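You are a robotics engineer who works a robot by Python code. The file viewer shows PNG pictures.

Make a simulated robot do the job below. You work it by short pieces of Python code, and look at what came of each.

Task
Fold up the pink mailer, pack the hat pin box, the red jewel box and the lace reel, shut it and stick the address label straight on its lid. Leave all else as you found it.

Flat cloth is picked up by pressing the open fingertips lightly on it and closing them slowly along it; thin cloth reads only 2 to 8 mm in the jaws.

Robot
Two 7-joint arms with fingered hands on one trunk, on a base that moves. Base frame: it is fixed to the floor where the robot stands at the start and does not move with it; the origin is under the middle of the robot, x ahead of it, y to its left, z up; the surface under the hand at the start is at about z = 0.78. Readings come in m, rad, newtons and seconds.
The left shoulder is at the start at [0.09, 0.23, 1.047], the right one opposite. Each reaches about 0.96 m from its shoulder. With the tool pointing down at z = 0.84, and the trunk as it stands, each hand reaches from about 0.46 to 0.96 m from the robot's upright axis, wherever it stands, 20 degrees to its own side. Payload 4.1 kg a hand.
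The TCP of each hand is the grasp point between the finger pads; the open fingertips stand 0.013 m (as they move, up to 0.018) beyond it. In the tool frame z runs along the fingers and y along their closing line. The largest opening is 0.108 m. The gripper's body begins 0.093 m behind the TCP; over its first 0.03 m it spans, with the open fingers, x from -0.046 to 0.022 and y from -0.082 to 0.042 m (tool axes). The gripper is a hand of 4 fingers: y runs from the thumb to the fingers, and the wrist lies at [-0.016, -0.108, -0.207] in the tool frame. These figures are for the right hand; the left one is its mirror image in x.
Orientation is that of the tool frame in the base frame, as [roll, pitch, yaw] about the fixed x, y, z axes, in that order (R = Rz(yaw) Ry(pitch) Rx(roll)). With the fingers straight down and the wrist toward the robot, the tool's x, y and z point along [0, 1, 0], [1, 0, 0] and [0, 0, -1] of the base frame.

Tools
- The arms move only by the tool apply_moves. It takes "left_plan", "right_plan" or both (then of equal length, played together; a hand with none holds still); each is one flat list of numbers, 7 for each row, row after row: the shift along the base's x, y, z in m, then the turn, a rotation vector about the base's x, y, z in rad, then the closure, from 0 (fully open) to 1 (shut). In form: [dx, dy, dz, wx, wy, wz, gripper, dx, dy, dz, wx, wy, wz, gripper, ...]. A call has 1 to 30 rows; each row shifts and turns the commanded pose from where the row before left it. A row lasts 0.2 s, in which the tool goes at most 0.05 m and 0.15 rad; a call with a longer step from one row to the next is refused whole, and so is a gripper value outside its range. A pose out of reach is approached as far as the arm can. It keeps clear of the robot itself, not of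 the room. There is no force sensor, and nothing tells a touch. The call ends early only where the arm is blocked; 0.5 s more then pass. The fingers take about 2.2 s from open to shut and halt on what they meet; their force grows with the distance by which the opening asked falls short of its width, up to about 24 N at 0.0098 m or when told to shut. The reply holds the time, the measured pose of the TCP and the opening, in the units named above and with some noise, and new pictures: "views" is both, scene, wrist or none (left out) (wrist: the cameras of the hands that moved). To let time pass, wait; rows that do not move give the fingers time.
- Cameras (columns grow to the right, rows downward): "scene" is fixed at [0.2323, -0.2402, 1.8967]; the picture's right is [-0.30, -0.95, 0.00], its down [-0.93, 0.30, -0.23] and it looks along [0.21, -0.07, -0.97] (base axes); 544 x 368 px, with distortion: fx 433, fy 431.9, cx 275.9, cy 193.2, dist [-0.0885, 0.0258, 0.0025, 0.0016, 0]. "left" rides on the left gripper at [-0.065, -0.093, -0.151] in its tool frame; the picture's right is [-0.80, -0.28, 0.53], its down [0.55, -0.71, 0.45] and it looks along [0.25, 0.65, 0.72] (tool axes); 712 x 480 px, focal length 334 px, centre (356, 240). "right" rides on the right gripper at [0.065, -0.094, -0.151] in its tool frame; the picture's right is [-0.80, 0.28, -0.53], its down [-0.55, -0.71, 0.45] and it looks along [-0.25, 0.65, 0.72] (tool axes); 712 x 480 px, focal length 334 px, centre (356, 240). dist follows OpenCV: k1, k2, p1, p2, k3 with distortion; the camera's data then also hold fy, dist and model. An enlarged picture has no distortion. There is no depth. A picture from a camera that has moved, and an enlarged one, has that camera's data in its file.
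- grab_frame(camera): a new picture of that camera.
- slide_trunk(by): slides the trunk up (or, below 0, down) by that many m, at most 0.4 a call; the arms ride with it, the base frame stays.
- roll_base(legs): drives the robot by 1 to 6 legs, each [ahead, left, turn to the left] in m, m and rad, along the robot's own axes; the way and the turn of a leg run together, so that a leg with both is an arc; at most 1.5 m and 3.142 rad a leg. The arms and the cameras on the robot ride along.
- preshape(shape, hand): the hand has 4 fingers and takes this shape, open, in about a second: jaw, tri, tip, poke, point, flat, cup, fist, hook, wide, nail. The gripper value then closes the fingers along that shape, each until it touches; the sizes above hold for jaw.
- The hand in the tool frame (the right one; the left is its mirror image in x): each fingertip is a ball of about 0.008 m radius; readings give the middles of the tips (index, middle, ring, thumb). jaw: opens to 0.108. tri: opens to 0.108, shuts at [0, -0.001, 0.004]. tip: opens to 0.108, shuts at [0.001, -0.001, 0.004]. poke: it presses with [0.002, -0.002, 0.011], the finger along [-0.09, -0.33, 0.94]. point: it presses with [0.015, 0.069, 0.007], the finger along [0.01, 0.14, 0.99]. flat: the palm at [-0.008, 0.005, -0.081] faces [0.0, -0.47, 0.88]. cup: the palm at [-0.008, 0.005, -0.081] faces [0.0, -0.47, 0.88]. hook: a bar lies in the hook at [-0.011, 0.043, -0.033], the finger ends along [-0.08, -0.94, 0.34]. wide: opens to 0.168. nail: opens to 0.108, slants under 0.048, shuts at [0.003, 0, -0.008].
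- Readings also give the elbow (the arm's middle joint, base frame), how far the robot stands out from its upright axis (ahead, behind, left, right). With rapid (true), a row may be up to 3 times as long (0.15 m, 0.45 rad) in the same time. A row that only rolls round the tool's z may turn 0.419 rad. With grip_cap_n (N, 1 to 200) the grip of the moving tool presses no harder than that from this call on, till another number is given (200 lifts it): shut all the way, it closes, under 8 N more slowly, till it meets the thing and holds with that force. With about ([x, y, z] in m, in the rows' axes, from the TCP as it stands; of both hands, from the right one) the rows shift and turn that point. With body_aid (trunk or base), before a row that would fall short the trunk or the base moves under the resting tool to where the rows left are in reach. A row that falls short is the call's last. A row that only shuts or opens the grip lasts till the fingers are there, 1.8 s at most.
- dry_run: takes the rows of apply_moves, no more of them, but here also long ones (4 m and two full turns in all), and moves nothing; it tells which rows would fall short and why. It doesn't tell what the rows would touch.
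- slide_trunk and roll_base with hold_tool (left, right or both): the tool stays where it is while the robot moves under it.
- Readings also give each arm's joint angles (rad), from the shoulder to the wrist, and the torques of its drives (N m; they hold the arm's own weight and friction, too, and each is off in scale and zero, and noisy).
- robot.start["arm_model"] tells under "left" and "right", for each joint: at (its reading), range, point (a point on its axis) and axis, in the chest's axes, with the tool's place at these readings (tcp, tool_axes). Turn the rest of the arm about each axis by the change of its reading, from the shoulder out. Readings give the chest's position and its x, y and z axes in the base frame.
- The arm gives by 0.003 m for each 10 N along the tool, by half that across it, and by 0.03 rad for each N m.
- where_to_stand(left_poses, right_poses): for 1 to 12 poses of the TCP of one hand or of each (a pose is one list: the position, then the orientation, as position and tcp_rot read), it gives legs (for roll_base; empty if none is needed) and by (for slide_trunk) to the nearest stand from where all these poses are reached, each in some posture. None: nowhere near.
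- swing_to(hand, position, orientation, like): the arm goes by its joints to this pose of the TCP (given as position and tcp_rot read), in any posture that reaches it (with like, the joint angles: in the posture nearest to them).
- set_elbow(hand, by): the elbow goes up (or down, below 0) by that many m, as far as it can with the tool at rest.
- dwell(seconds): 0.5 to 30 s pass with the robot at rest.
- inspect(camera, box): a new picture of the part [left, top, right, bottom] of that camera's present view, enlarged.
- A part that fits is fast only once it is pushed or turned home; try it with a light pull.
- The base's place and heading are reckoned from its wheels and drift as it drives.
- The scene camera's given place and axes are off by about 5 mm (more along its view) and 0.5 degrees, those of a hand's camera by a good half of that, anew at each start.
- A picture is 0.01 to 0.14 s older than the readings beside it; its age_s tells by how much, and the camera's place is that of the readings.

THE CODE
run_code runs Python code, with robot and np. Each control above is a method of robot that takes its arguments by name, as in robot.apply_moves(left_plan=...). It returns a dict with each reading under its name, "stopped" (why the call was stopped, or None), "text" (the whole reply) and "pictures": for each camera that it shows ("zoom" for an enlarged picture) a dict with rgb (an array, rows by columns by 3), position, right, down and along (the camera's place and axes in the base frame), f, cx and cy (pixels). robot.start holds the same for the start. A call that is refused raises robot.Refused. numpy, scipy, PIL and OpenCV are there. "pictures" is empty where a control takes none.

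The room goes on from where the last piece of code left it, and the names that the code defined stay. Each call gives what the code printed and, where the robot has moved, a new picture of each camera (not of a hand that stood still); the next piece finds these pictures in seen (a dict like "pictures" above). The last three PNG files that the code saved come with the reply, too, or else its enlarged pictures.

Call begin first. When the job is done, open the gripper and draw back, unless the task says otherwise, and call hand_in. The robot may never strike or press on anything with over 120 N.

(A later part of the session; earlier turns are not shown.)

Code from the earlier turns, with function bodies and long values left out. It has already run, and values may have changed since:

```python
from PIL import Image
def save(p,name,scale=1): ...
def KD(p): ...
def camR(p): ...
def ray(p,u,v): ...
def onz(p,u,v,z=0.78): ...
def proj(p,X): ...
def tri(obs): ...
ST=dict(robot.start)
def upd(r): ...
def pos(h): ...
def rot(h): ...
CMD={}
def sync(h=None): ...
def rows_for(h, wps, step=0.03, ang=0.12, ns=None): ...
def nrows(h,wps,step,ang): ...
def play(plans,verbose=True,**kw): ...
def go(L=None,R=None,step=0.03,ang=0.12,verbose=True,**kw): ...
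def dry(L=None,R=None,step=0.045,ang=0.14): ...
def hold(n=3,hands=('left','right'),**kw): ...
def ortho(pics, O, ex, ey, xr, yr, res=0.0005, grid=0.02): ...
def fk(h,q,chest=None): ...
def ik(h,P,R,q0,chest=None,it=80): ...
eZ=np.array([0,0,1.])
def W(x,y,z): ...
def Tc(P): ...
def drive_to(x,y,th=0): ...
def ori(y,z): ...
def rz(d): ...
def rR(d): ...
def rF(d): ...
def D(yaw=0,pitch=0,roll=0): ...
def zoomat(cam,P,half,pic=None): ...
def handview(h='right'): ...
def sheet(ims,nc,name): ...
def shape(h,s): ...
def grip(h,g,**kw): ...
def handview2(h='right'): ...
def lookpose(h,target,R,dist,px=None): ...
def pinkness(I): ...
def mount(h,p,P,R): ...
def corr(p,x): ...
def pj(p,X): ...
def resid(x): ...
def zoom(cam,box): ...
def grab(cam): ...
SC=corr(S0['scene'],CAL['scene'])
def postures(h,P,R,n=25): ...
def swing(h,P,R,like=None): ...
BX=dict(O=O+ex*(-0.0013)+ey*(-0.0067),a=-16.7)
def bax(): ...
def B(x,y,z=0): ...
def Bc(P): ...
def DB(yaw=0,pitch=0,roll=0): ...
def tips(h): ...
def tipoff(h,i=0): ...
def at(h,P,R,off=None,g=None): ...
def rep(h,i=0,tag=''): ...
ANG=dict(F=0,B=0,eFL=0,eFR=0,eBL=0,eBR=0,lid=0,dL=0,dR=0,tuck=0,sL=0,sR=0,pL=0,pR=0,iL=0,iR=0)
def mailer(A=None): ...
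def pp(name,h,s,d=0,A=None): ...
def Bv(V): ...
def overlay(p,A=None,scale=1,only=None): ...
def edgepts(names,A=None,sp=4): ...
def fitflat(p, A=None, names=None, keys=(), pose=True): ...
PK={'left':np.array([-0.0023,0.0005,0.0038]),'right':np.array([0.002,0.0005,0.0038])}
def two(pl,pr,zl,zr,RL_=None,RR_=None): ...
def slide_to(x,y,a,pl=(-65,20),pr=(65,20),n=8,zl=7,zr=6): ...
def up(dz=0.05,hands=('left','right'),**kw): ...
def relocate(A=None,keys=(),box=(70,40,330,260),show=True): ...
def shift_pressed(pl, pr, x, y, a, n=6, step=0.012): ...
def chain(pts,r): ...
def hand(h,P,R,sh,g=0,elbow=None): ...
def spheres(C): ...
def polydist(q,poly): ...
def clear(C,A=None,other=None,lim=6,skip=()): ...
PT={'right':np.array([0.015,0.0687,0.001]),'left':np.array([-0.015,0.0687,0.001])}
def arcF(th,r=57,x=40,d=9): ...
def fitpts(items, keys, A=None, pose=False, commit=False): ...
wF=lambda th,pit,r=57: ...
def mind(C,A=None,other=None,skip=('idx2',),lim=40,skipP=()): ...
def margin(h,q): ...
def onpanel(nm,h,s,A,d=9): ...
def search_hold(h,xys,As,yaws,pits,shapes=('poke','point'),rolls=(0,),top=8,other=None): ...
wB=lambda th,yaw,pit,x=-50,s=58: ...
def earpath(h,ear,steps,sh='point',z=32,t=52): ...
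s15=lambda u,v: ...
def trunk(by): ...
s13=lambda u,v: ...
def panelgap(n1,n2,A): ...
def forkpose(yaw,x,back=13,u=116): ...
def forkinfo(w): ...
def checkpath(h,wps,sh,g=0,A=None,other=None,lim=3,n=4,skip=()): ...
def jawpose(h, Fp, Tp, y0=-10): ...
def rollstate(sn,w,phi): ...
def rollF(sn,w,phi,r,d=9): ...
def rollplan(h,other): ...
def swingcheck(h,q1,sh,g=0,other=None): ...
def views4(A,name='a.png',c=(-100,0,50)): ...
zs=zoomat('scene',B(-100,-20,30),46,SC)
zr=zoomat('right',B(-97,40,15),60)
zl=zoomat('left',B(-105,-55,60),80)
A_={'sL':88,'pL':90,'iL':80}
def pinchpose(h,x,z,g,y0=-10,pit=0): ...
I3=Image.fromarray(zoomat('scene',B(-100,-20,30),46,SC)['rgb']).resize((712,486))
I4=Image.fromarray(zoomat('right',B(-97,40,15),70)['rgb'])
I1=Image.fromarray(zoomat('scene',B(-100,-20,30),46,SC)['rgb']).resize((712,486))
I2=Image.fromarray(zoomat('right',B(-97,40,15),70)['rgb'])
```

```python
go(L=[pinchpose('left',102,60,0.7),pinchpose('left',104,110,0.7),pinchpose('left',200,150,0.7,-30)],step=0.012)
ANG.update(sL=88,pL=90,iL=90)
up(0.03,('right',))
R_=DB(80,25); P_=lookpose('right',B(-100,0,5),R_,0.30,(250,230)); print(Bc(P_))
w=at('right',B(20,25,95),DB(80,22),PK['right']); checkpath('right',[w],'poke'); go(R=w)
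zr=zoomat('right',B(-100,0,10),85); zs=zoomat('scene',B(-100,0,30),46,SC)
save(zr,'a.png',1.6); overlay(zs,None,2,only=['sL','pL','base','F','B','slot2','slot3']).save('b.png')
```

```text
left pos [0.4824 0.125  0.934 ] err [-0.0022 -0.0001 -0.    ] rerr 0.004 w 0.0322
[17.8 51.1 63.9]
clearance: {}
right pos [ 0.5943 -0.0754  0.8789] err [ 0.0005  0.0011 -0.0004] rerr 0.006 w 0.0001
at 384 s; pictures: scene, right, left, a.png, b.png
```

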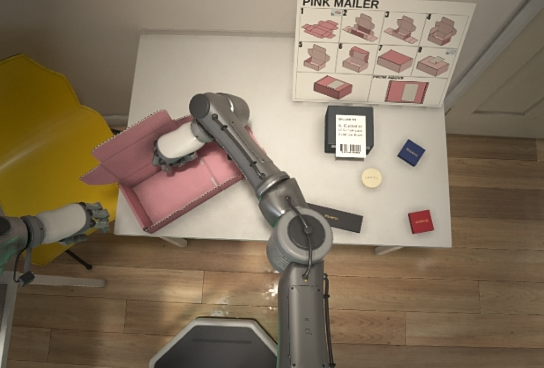

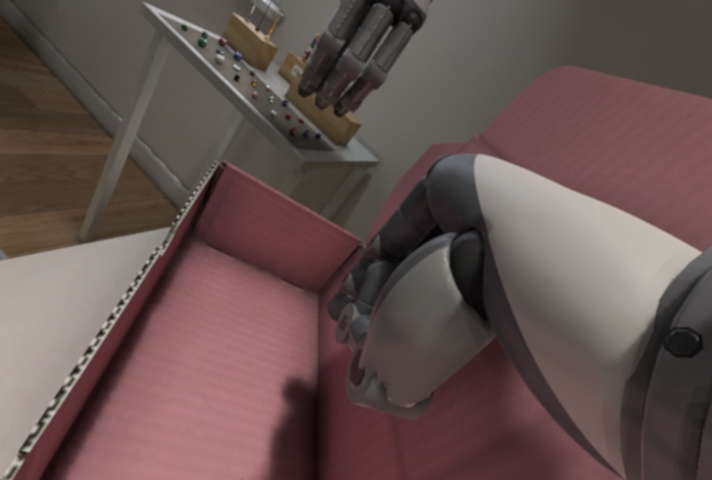

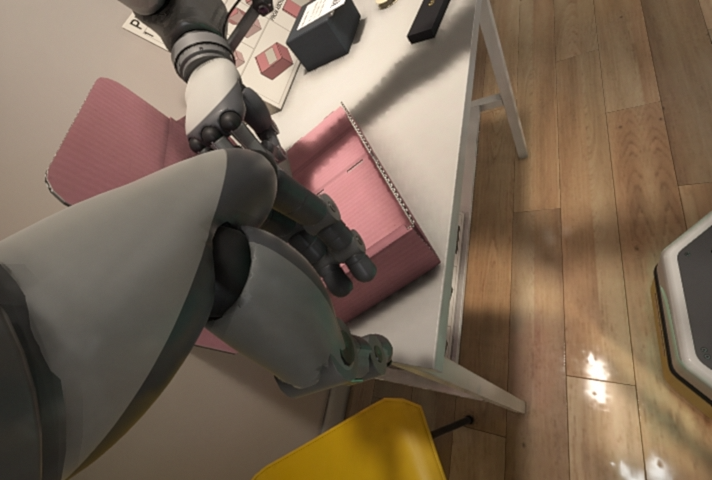

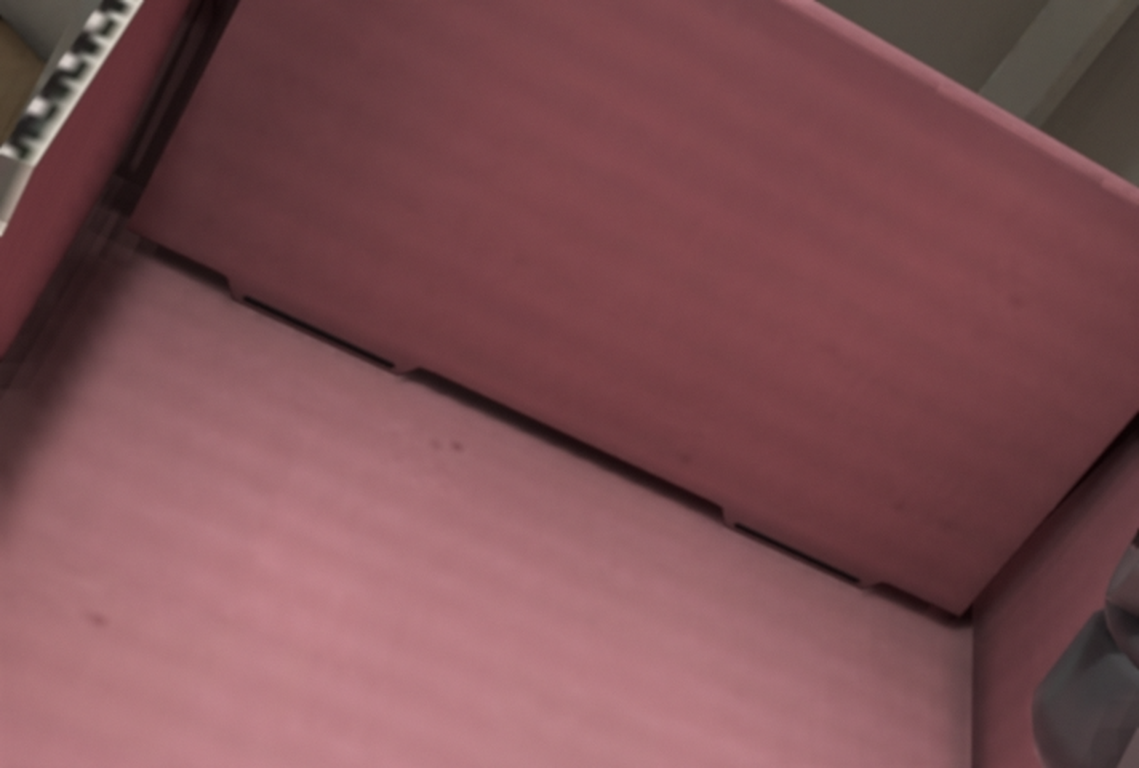

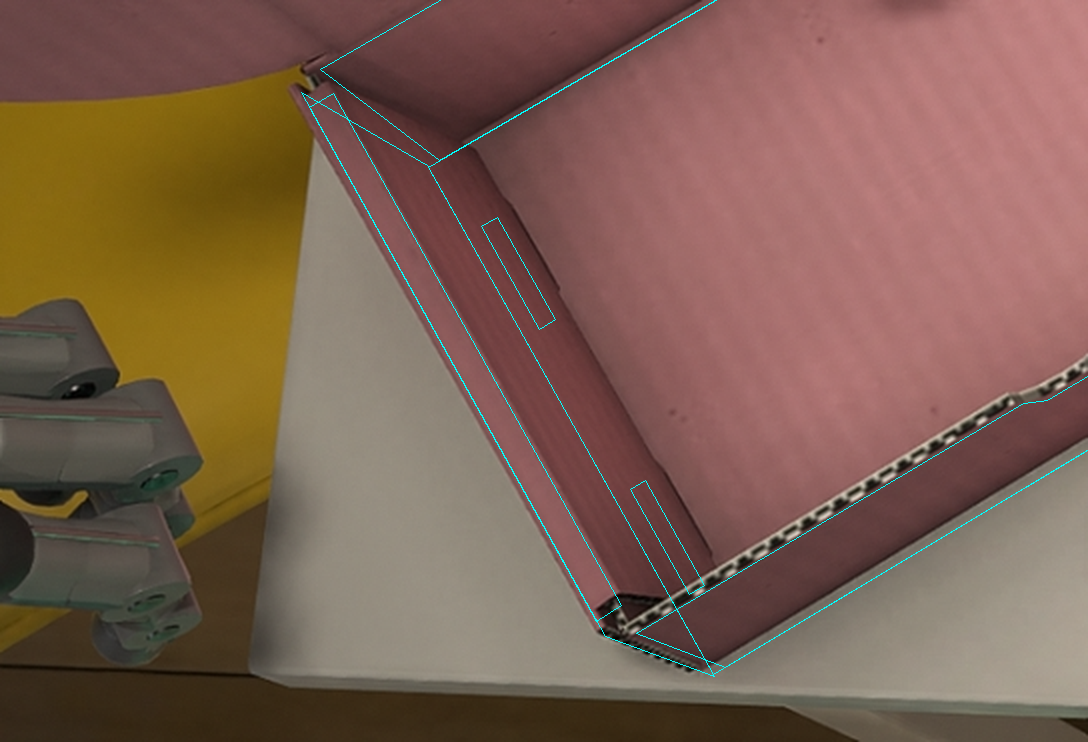

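```python
a_,b_=bax(); BX['O']=BX['O']-a_*0.0019+b_*0.001
HR=at('right',B(30,5,0),DB(78,22),PK['right']); CR=hand('right',HR[0],HR[1],'poke'); print(clear(CR,skip=('idx2','idx1')))
go(R=at('right',B(30,5,24),DB(78,22),PK['right'])); go(R=HR,step=0.006); rep('right')
go(L=[pinchpose('left',104,110,0.7),pinchpose('left',102,50,0.7),pinchpose('left',101,12,0.7)],step=0.012); rep('left',1); rep('left',3)
for k in range(3):
    grip('left',1.0,grip_cap_n=200); hold(4,('left',),verbose=False); print(ST['left_grip_width'],Bc(tips('left')[[0,1,2,3]]).tolist())
    if k<2: grip('left',0.78); print(ST['left_grip_width'])
save(zoomat('right',B(-97,30,10),70),'a.png',1.3)
```

```text
{}
right pos [ 0.5775 -0.0874  0.8095] err [0.0002 0.0017 0.0012] rerr 0.006 w 0.0001
right pos [ 0.5766 -0.0891  0.793 ] err [-0.0007 -0.      0.0087] rerr 0.012 w 0.0001
 [29.3  5.1 10.2] [-0.7 -0.   8.7] [0.0013, 0.0017, 0.0027] [18.24, 2.49, 0.33, 1.73, -1.98, 0.75, -0.11]
left pos [0.5273 0.0347 0.7967] err [-0.0014 -0.0014  0.0007] rerr 0.003 w 0.0322
 [-75.9  -1.4  11.8] [-1.4 -1.4  0.7] [0.0103, 0.024, 0.0039] [15.18, 7.02, 5.9, 0.5, -0.13, -0.07, 0.06]
 [-123.7   -9.8   12. ] [-1.4 -1.4  0.7] [0.0018, -0.0237, 0.0037] [15.18, 7.02, 5.9, 0.5, -0.13, -0.07, 0.06]
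0.0078 [[-95.2, -18.6, 10.6], [-95.3, -1.7, 10.5], [-95.2, 15.3, 14.4], [-115.1, -11.4, 12.4]]
0.0246
0.0028 [[-94.7, -16.7, 9.6], [-95.6, -3.1, 9.8], [-94.6, 15.5, 13.8], [-115.3, -11.5, 10.8]]
0.0254
0.0028 [[-99.1, -16.8, 13.1], [-99.1, 0.2, 11.3], [-99.1, 16.8, 13.8], [-119.2, -10.4, 11.4]]
at 404 s; pictures: scene, right, left, a.png
```

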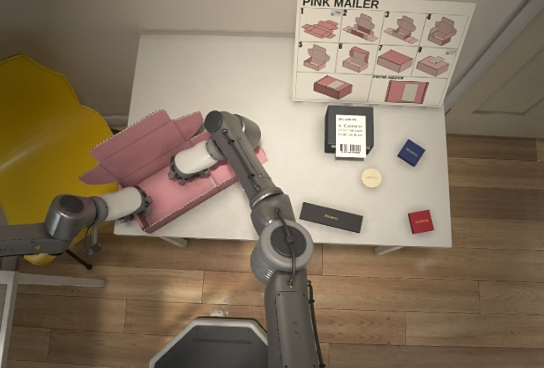

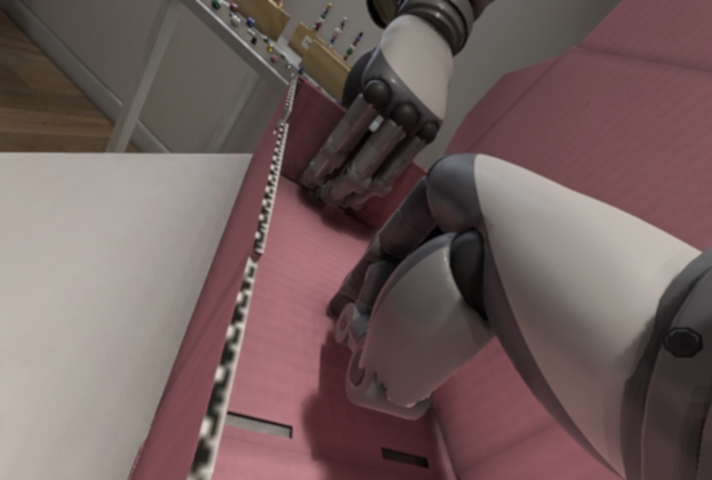

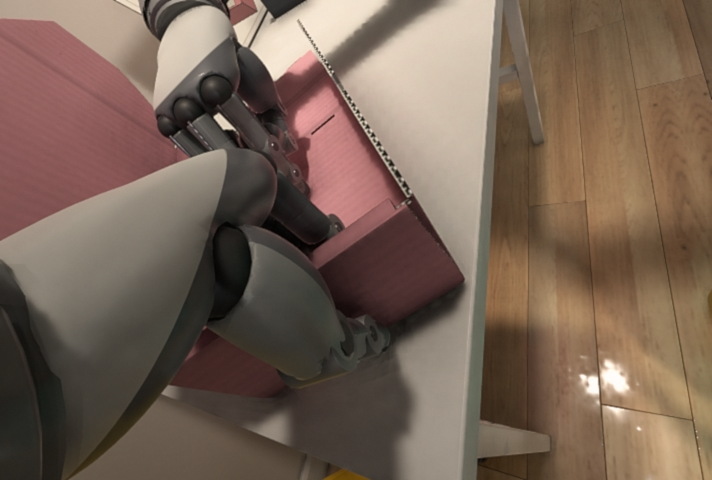

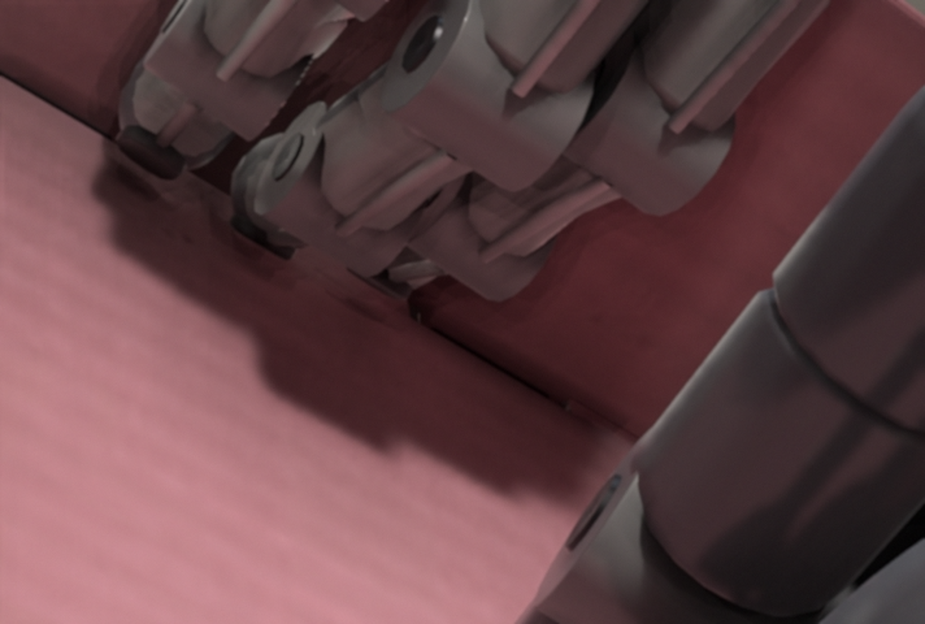

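```python
grip('left',0.7)
go(L=[pinchpose('left',103,60,0.7),pinchpose('left',104,110,0.7),pinchpose('left',200,150,0.7,-30)],step=0.012)
zr=zoomat('right',B(-100,0,10),85); save(zr,'a.png',1.6)
up(0.03,('right',)); go(R=at('right',B(40,20,120),DB(60,22),PK['right']))
zs=zoomat('scene',B(-100,0,30),46,SC); overlay(zs,None,2,only=['sL','pL','base','F','B','slot2','slot3']).save('b.png')
```

```text
left pos [0.4833 0.1263 0.9334] err [-0.0018 -0.0009 -0.0006] rerr 0.003 w 0.0332
right pos [ 0.5936 -0.0955  0.9055] err [-0.      0.0001  0.0012] rerr 0.005 w 0.0001
at 414 s; pictures: scene, right, left, a.png, b.png
```

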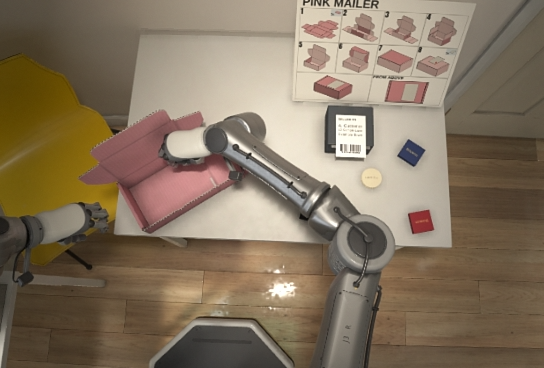

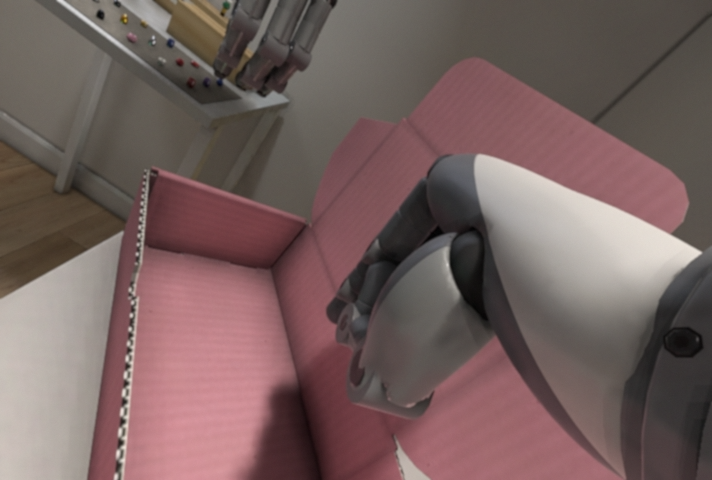

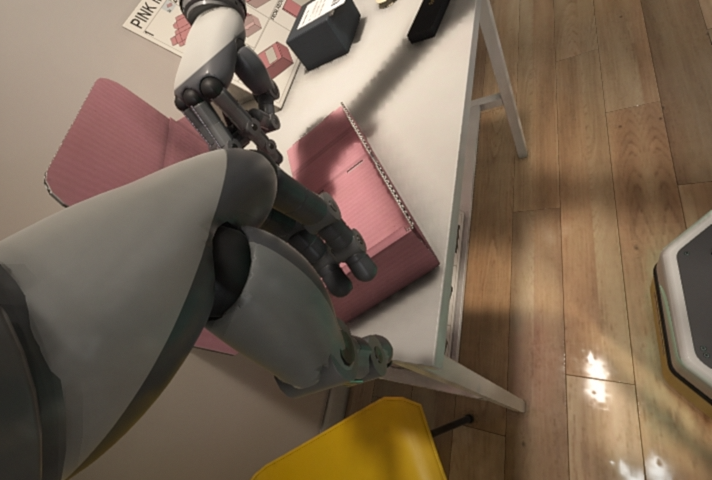

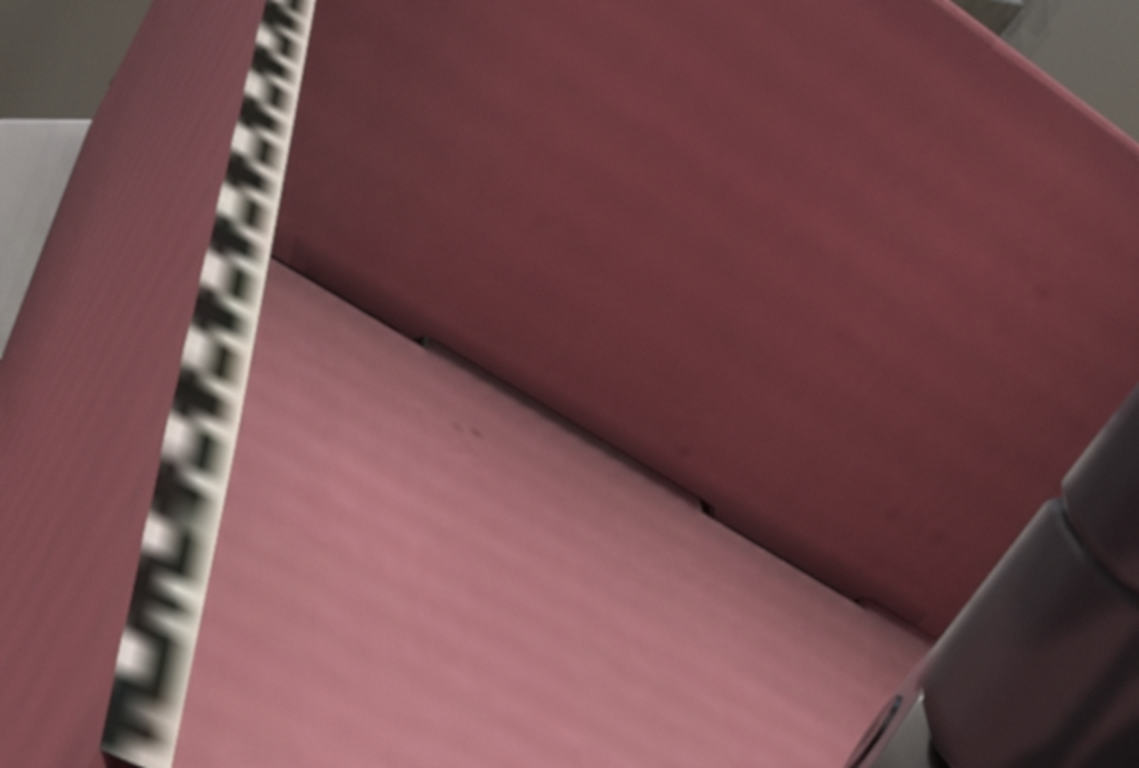

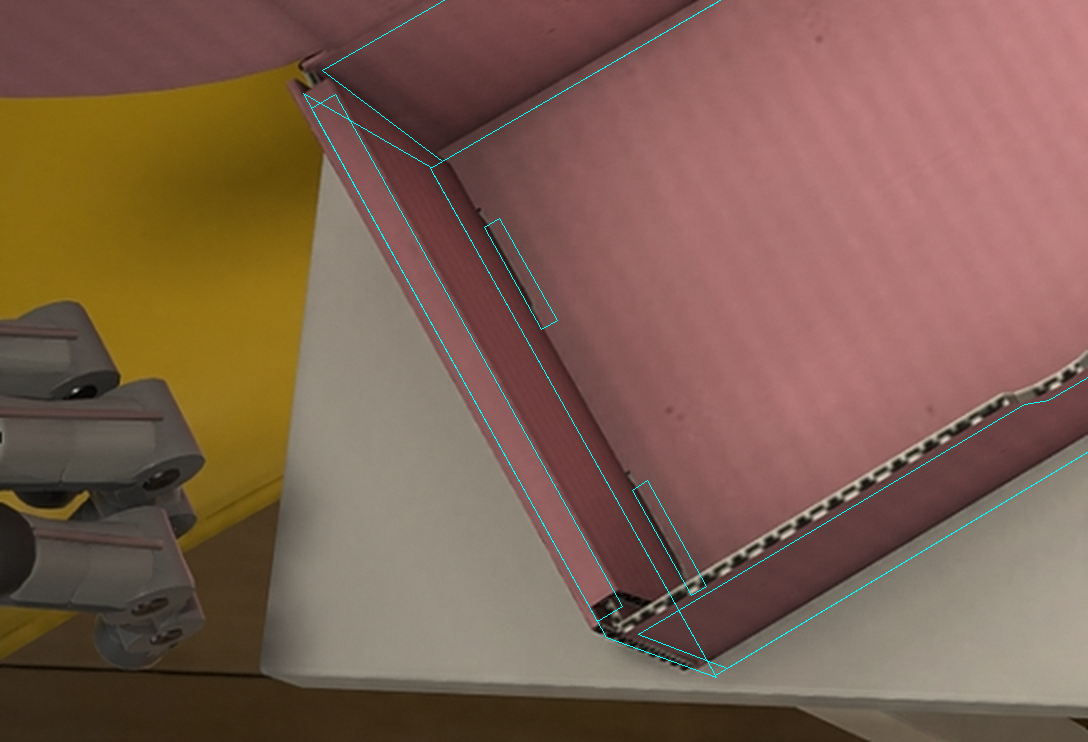

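```python
a_,b_=bax(); BX['O']=BX['O']-a_*0.003+b_*0.002
go(R=[(CMD['right'][0]+a_*0.08+eZ*0.03,None),(W(0.28,0.50,0.98),D(60,20))],step=0.04)
relocate(show=False)
def carry(h,x,y,a,n=6,lift=0):
    O0=BX['O'].copy(); a0=BX['a']; O1=W(x,y,0.781); p,R=CMD[h]; out=[]
    for t in np.linspace(0,1,n+1)[1:]:
        Q=rz((a-a0)*t); out.append((O0+(O1-O0)*t+Q.apply(p-O0)+eZ*lift,Q*R,None))
    return out,O1
go(L=[pinchpose('left',105,110,0.7,pit=10),pinchpose('left',105,50,0.7,pit=5)],step=0.015); grip('left',1.0); print(ST['left_grip_width'])
wps,O1=carry('left',-0.115,0.54,-30)
t=dry(L=wps); print(t[:250])
if t.startswith('every'):
    go(L=wps,step=0.012,ang=0.07); BX['O']=O1; BX['a']=-30
    relocate(); print(ST['left_joint angles'])
```

```text
right pos [ 0.3731 -0.435   0.9804] err [-0.001  -0.0009  0.0004] rerr 0.004 w 0.0001
box at [-0.1415  0.551   0.781 ] 34.08 {}
left pos [0.5301 0.0427 0.8335] err [-0.0007 -0.0014 -0.0005] rerr 0.006 w 0.0332
0.006
every row is in reach
left fingertips at the last pose, as now bent (base frame): [[0.606, -0.001, 0.83], [0.618, -0.016, 0.83], [0.629, -0.029, 0.834], [0.626, 0.005, 0.829]]
left pos [ 0.6188 -0.001   0.832 ] err [-0.0022  0.0003 -0.002 ] rerr 0.004 w 0.0045
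box at [-0.1064  0.5521  0.781 ] -23.31 {}
[1.391, 0.614, -2.183, 0.813, -0.105, 1.241, 0.883]
at 426 s; pictures: scene, right, left, a.png
```

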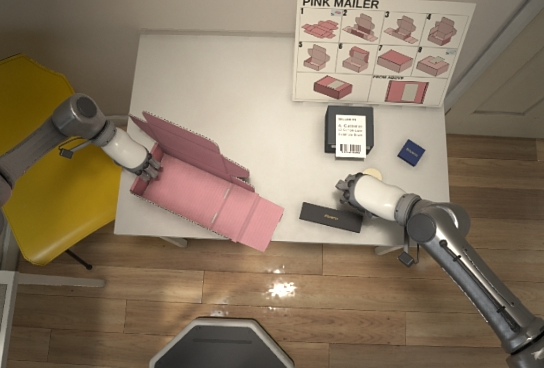

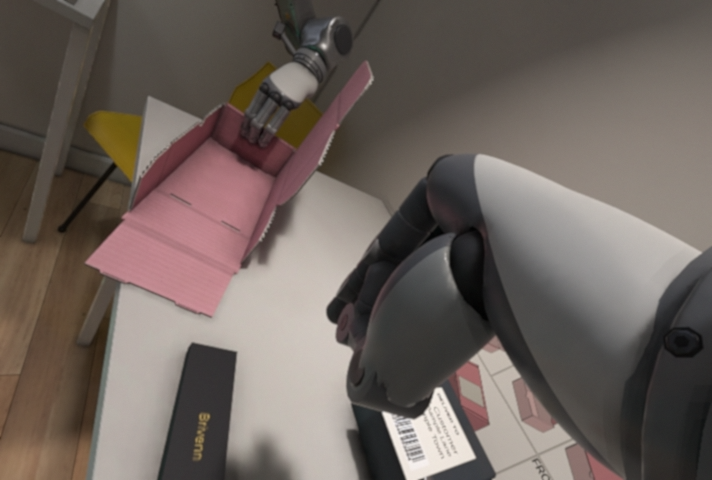

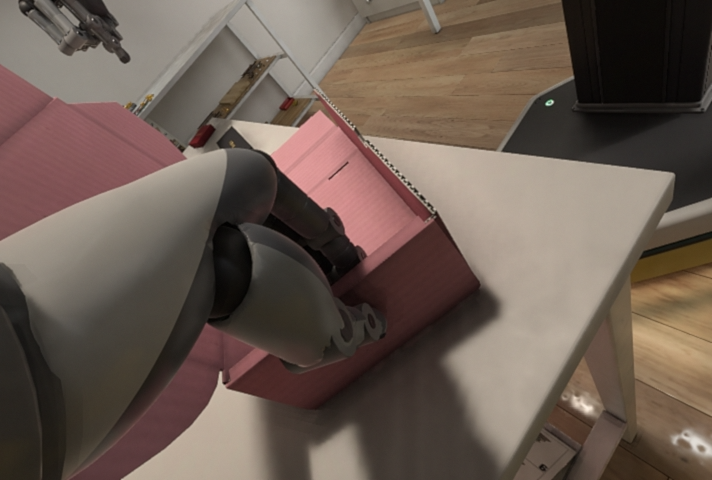

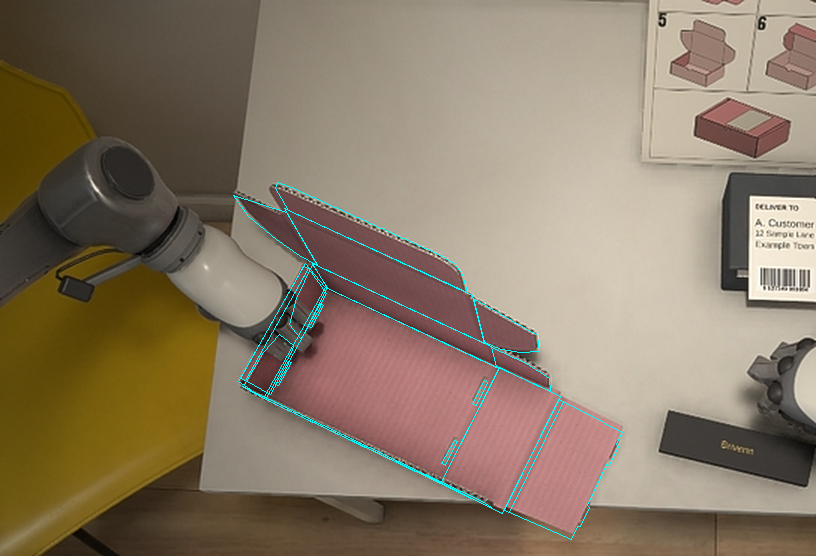

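```python
wps,O1=carry('left',-0.115,0.533,-28,n=3); go(L=wps,step=0.008,ang=0.05); BX['O']=O1; BX['a']=-28
grip('left',0.7); up(0.09,('left',),step=0.015)
go(L=(CMD['left'][0]-bax()[0]*0.05,DB(-70,20)),verbose=False); shape('left','poke'); shape('right','point')
relocate(box=(90,90,330,280))
print(Tc(Bv(pp('sR',-70,74))),Tc(Bv(pp('iR',63,71))))
HL=at('left',B(15,0,0),DB(-62,15),PK['left']); CL=hand('left',HL[0],HL[1],'poke'); print(clear(CL,skip=('idx2','idx1'),lim=10))
peB=earpath('right','eBR',[(-14,108,28),(0,108,28),(25,108,28),(50,104,28),(75,98,26),(100,90,24),(122,86,22)],t=47,z=28)
peF=earpath('right','eFR',[(-14,68,20),(0,68,20),(25,70,20),(50,74,20),(75,80,22),(100,86,22),(121,90,22)],t=47,z=28)
```

```text
left pos [0.6121 0.0073 0.8347] err [-0.0008 -0.0003  0.0007] rerr 0.004 w 0.0044
box at [-0.1163  0.5317  0.781 ] -28.94 {}
[[0.0087 0.3826 0.7822]] [[0.1404 0.4618 0.7822]]
{}
-14 [147.9  91.   28.1] 0.99 0.0 {}
0 [151.5  80.   28.7] 0.91 0.0 {'idx1-eBR': 2}
25 [150.9  59.3  29.8] 0.9 0.0 {'idx1-eBR': 5}
50 [141.6  40.8  30.7] 0.8 0.0 {}
75 [125.4  28.   31.4] 0.67 0.0 {}
100 [105.2  23.2  31.7] 0.58 0.0 {}
122 [87.2 26.4 31.5] 0.57 0.0 {'idx1-eBR': 6}
-14 [147.9 -90.7  28.4] 0.04 0.0 {}
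0 [151.5 -79.6  28.8] 0.04 0.0 {'idx1-eFR': 1}
25 [150.9 -58.9  29.6] 0.07 0.0 {'idx1-eFR': 4}
50 [141.6 -40.4  30.4] 0.13 0.0 {'idx1-eFR': 5}
75 [125.4 -27.6  30.9] 0.25 0.0 {}
100 [105.2 -22.8  31.1] 0.35 0.0 {}
121 [ 88.  -25.7  31. ] 0.41 0.0 {}
at 436 s; pictures: scene, left, a.png
```

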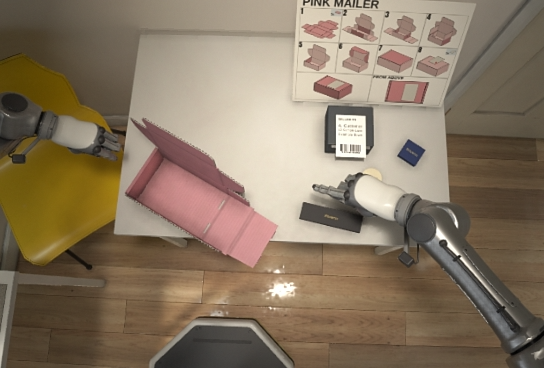

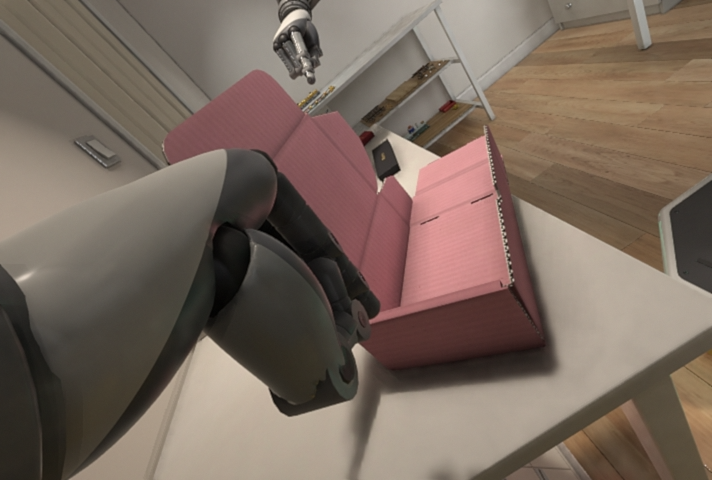

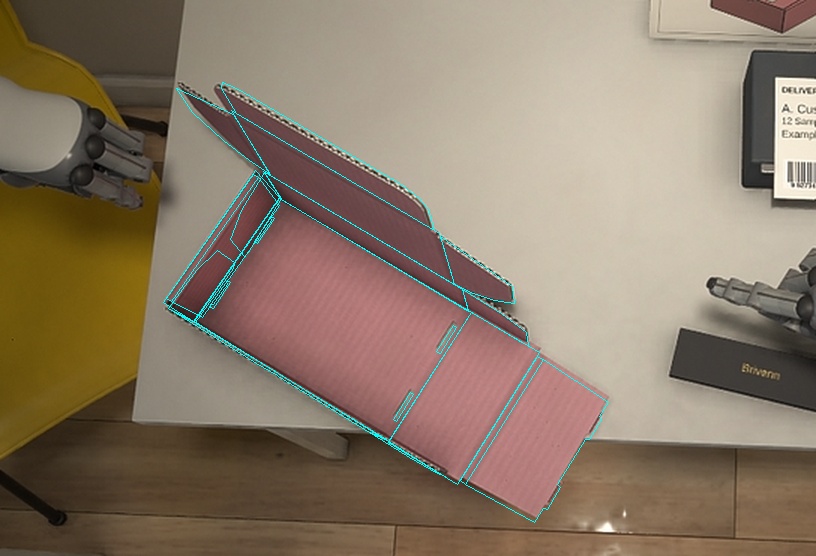

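```python
trunk(0.06)
zs=zoomat('scene',B(160,0,0),50,SC); overlay(zs,None,2,only=['sR','iR','slot0','slot1','eFR','eBR']).save('a.png')
```

```text
None [-0.052, 0.0725, 1.2898] [array([ 0.5464, -0.2909, -1.7886]), array([-3.4807, -0.976 ,  0.2   ])]
at 437 s; pictures: scene, a.png
```

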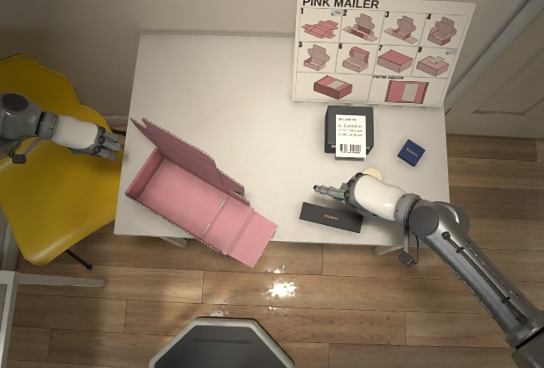

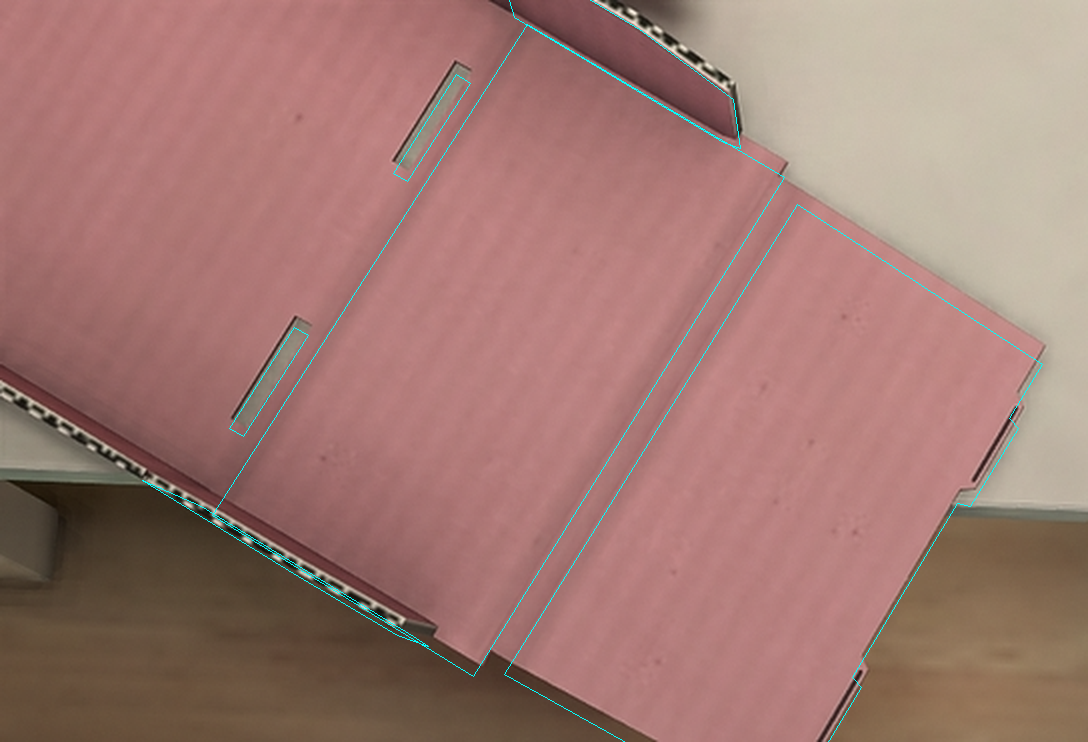

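```python
s2=lambda u,v:np.array([(u+0.5)/2-0.5,(v+0.5)/2-0.5])
fitpts([(zs,'base',(101.5,120),s2(463,66)),(zs,'base',(101.5,69.5-22),s2(303,321)),(zs,'sR',(70,74),s2(788,163)),(zs,'sR',(-70,74),s2(481,662)),(zs,'iR',(63,71),s2(1045,346))],[],pose=True); print(Tc(BX['O']),BX['a'])
HL=at('left',B(15,0,0),DB(-62,15),PK['left']); CL=hand('left',HL[0],HL[1],'poke')
wl=[at('left',B(-60,-10,140),DB(-62,15),PK['left']),at('left',B(15,0,110),DB(-62,15),PK['left']),at('left',B(15,0,24),DB(-62,15),PK['left'])]
checkpath('left',wl,'poke'); print(dry(L=wl+[HL])[:100])
go(L=wl); go(L=HL,step=0.006); rep('left')
mk=lambda ear,steps,z=27,t=47:[at('right',onpanel(ear,z,t,{ear:th}),DB(yaw,pit),PT['right']) for th,yaw,pit in steps]
peB=mk('eBR',[(-14,108,28),(0,108,28),(25,108,28),(50,104,28),(75,98,26),(100,90,24),(124,86,22)])
pre=[at('right',B(215,115,90),DB(105,28),PT['right']),at('right',B(175,105,40),DB(108,28),PT['right'])]
checkpath('right',pre+peB[:1],'point',0,None,CL); t=dry(R=pre+peB); print(t[:200])
if t.startswith('every'):
    go(R=pre+peB[:1],step=0.025); go(R=peB[1:5],step=0.007); rep('right')
    I1=overlay(grab('right'),{'eBR':72},only=['eBR','base','slot0','slot1'])
    go(R=peB[5:],step=0.007); rep('right'); hold(2,verbose=False)
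    I2=overlay(grab('right'),{'eBR':120},only=['eBR','base','slot0','slot1'])
    go(R=at('right',B(155,15,50),DB(88,22),PT['right']),step=0.012)
    I3=overlay(grab('left'),{'eBR':90},only=['eBR','base']); I4=overlay(zoomat('scene',B(110,0,30),50,SC),{'eBR':90},scale=1.3)
    sheet([I1,I2,I3,I4],2,'a.png')
```

```text
{} pose [-0.1  1.9  0.6] res [ 0.  0.  1. -0. -1. -0. -0.  0.  0.  0.]
[-0.1164  0.5336  0.781 ] -28.33939853749993
clearance: {}
every row is in reach
left fingertips at the last pose, as now bent (base frame): [[0.529, -0.084, 0
left pos [ 0.5331 -0.0821  0.8098] err [0.0004 0.0004 0.0013] rerr 0.003 w 0.0002
left pos [ 0.5329 -0.0837  0.792 ] err [ 0.0002 -0.0012  0.0075] rerr 0.004 w 0.0002
 [15.  -0.9  8.2] [ 0.2 -1.2  7.5] [-0.0037, -0.0008, 0.0027] [12.21, 6.66, 2.0, -0.72, -0.36, -1.12, -0.17]
clearance: {(1, 'thumb0-hat'): 2}
every row is in reach
right fingertips at the last pose, as now bent (base frame): [[0.495, -0.152, 0.808], [0.438, -0.227, 0.84], [0.444, -0.243, 0.845], [0.465, -0.179, 0.827]]
right pos [ 0.4754 -0.2978  0.7769] err [0.0021 0.0019 0.0002] rerr 0.006 w 0.0001
right pos [ 0.4389 -0.232   0.7816] err [ 0.0016  0.0024 -0.0006] rerr 0.006 w 0.0001
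 [123.8  27.7  28.5] [ 1.6  2.4 -0.6] [0.0147, 0.067, 0.0016] [20.56, 8.58, 8.63, 4.58, -0.02, -0.11, 0.39]
right pos [ 0.4541 -0.1996  0.7872] err [0.0005 0.0016 0.0005] rerr 0.004 w 0.0001
 [85.8 25.8 31.2] [0.5 1.6 0.5] [0.0152, 0.0673, -0.0001] [22.23, 7.83, 9.05, 1.94, -0.56, 0.32, 0.4]
right pos [ 0.3965 -0.2376  0.8067] err [0.0009 0.0022 0.0005] rerr 0.004 w 0.0004
at 454 s; pictures: scene, right, left, a.png
```

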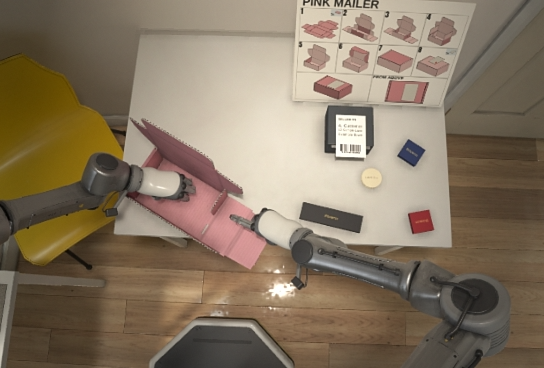

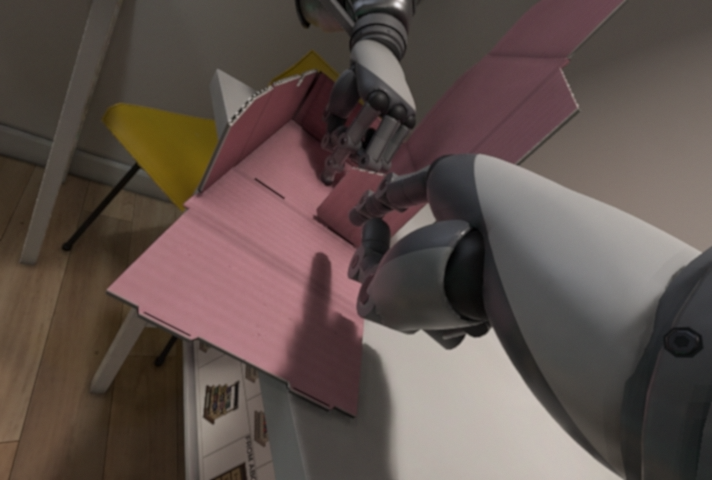

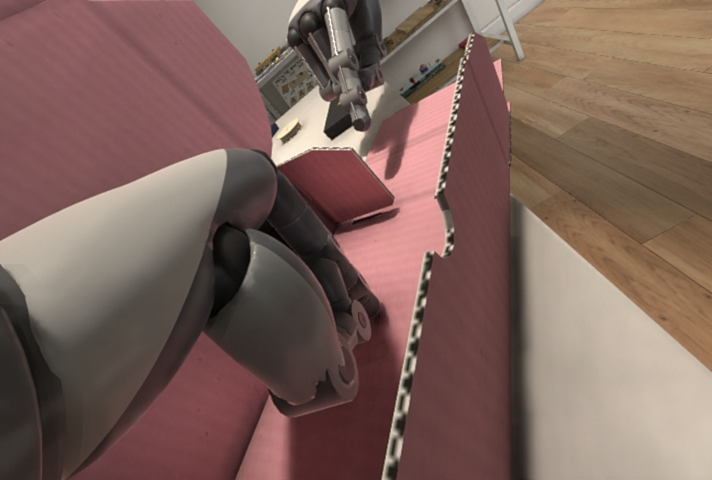

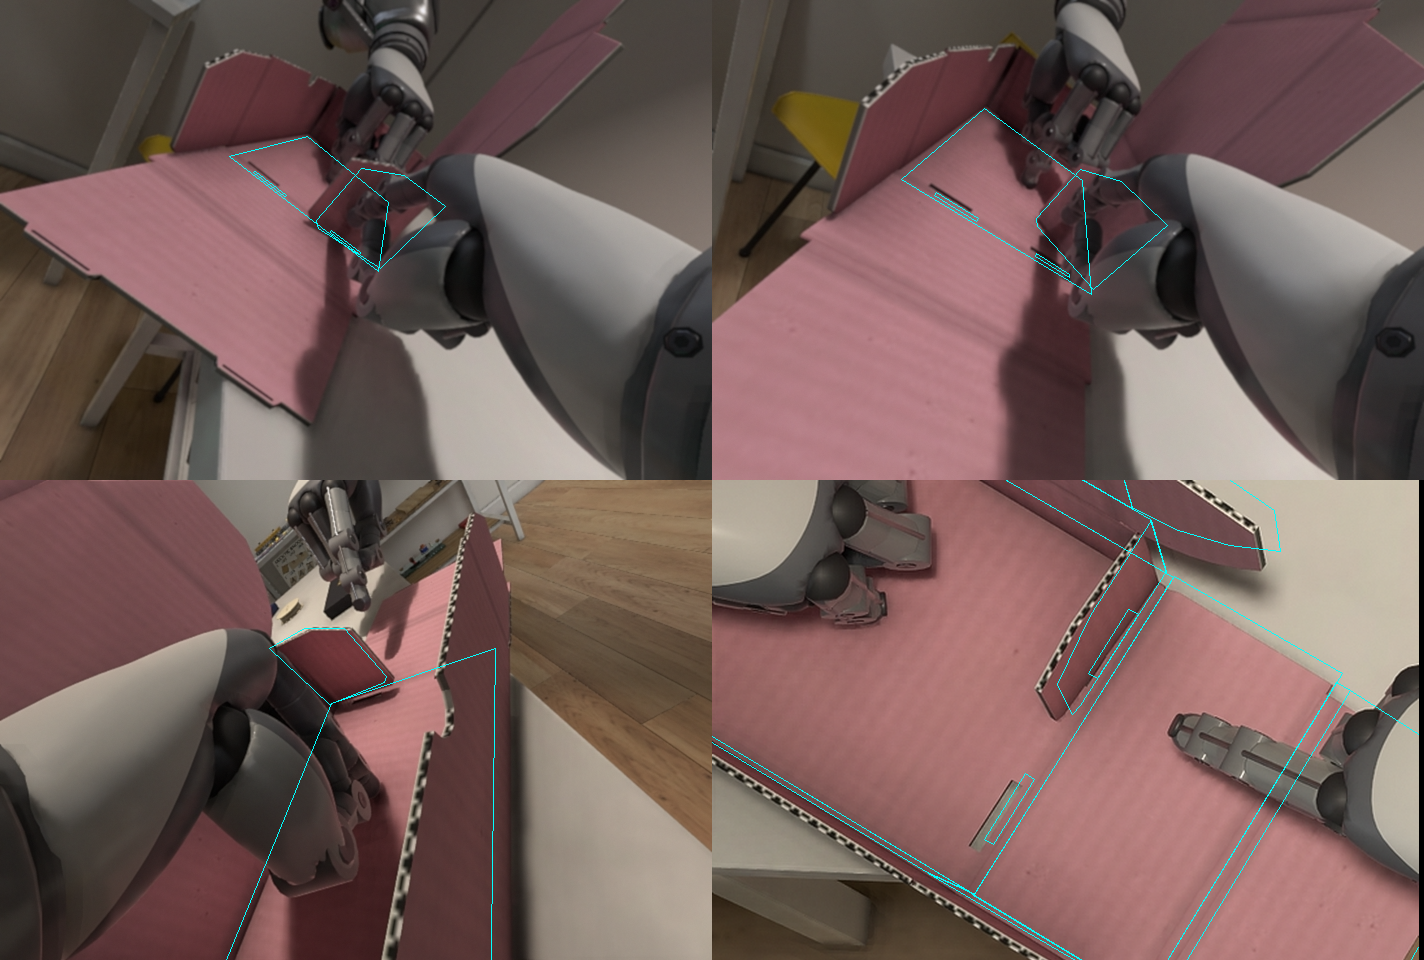

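```python
ANG['eBR']=91
zs=zoomat('scene',B(110,0,30),50,SC)
fitpts([(zs,'base',(101.5,69.5-50.5),s13(975,848)),(zs,'base',(101.5,69.5-22),s13(1016,783)),(zs,'sR',(70,74),s13(1333,686))],[],pose=True); print(Tc(BX['O']),BX['a'])
CL=hand('left',pos('left'),rot('left'),'poke')
peF=mk('eFR',[(-14,72,20),(0,72,20),(25,73,20),(50,76,20),(75,80,22),(100,86,22),(122,90,22)])
pre=[at('right',B(205,0,110),DB(85,22),PT['right']),at('right',B(200,-108,100),DB(78,20),PT['right']),at('right',B(165,-105,38),DB(72,20),PT['right'])]
c=checkpath('right',pre+peF[:1],'point',0,None,CL); t=dry(R=pre+peF); print(t[:200])
if t.startswith('every') and not c:
    go(R=pre+peF[:1],step=0.025); go(R=peF[1:],step=0.007); rep('right'); hold(2,verbose=False)
    I2=overlay(grab('right'),{'eFR':120},only=['eFR','base','slot0','slot1'])
    go(R=at('right',B(160,-15,50),DB(88,22),PT['right']),step=0.012)
    zs=zoomat('scene',B(110,0,30),50,SC); I4=overlay(zs,{'eFR':90},scale=1.3)
    sheet([I2,I4],2,'a.png'); print(ST['right_joint angles'])
```

```text
{} pose [-3.2 -1.  -1.1] res [-0. -0.  1. -0. -1.  0.]
[-0.1196  0.5326  0.781 ] -29.48585645325516
clearance: {}
every row is in reach
right fingertips at the last pose, as now bent (base frame): [[0.46, -0.107, 0.812], [0.405, -0.186, 0.84], [0.412, -0.202, 0.844], [0.429, -0.136, 0.826]]
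right pos [ 0.3171 -0.132   0.7875] err [0.0013 0.0037 0.0017] rerr 0.001 w 0.0004
right pos [ 0.421  -0.1586  0.7871] err [0.0018 0.0011 0.0009] rerr 0.004 w 0.1036
 [ 87.5 -25.1  31.3] [1.8 1.1 0.9] [0.0143, 0.0667, 0.0] [21.6, 6.32, 8.26, 3.68, -0.47, -0.02, 0.39]
right pos [ 0.371  -0.2128  0.808 ] err [0.0018 0.0012 0.0018] rerr 0.008 w 0.1039
[1.026, 1.019, -1.773, 2.002, 2.47, 0.326, -1.276]
at 464 s; pictures: scene, right, a.png
```

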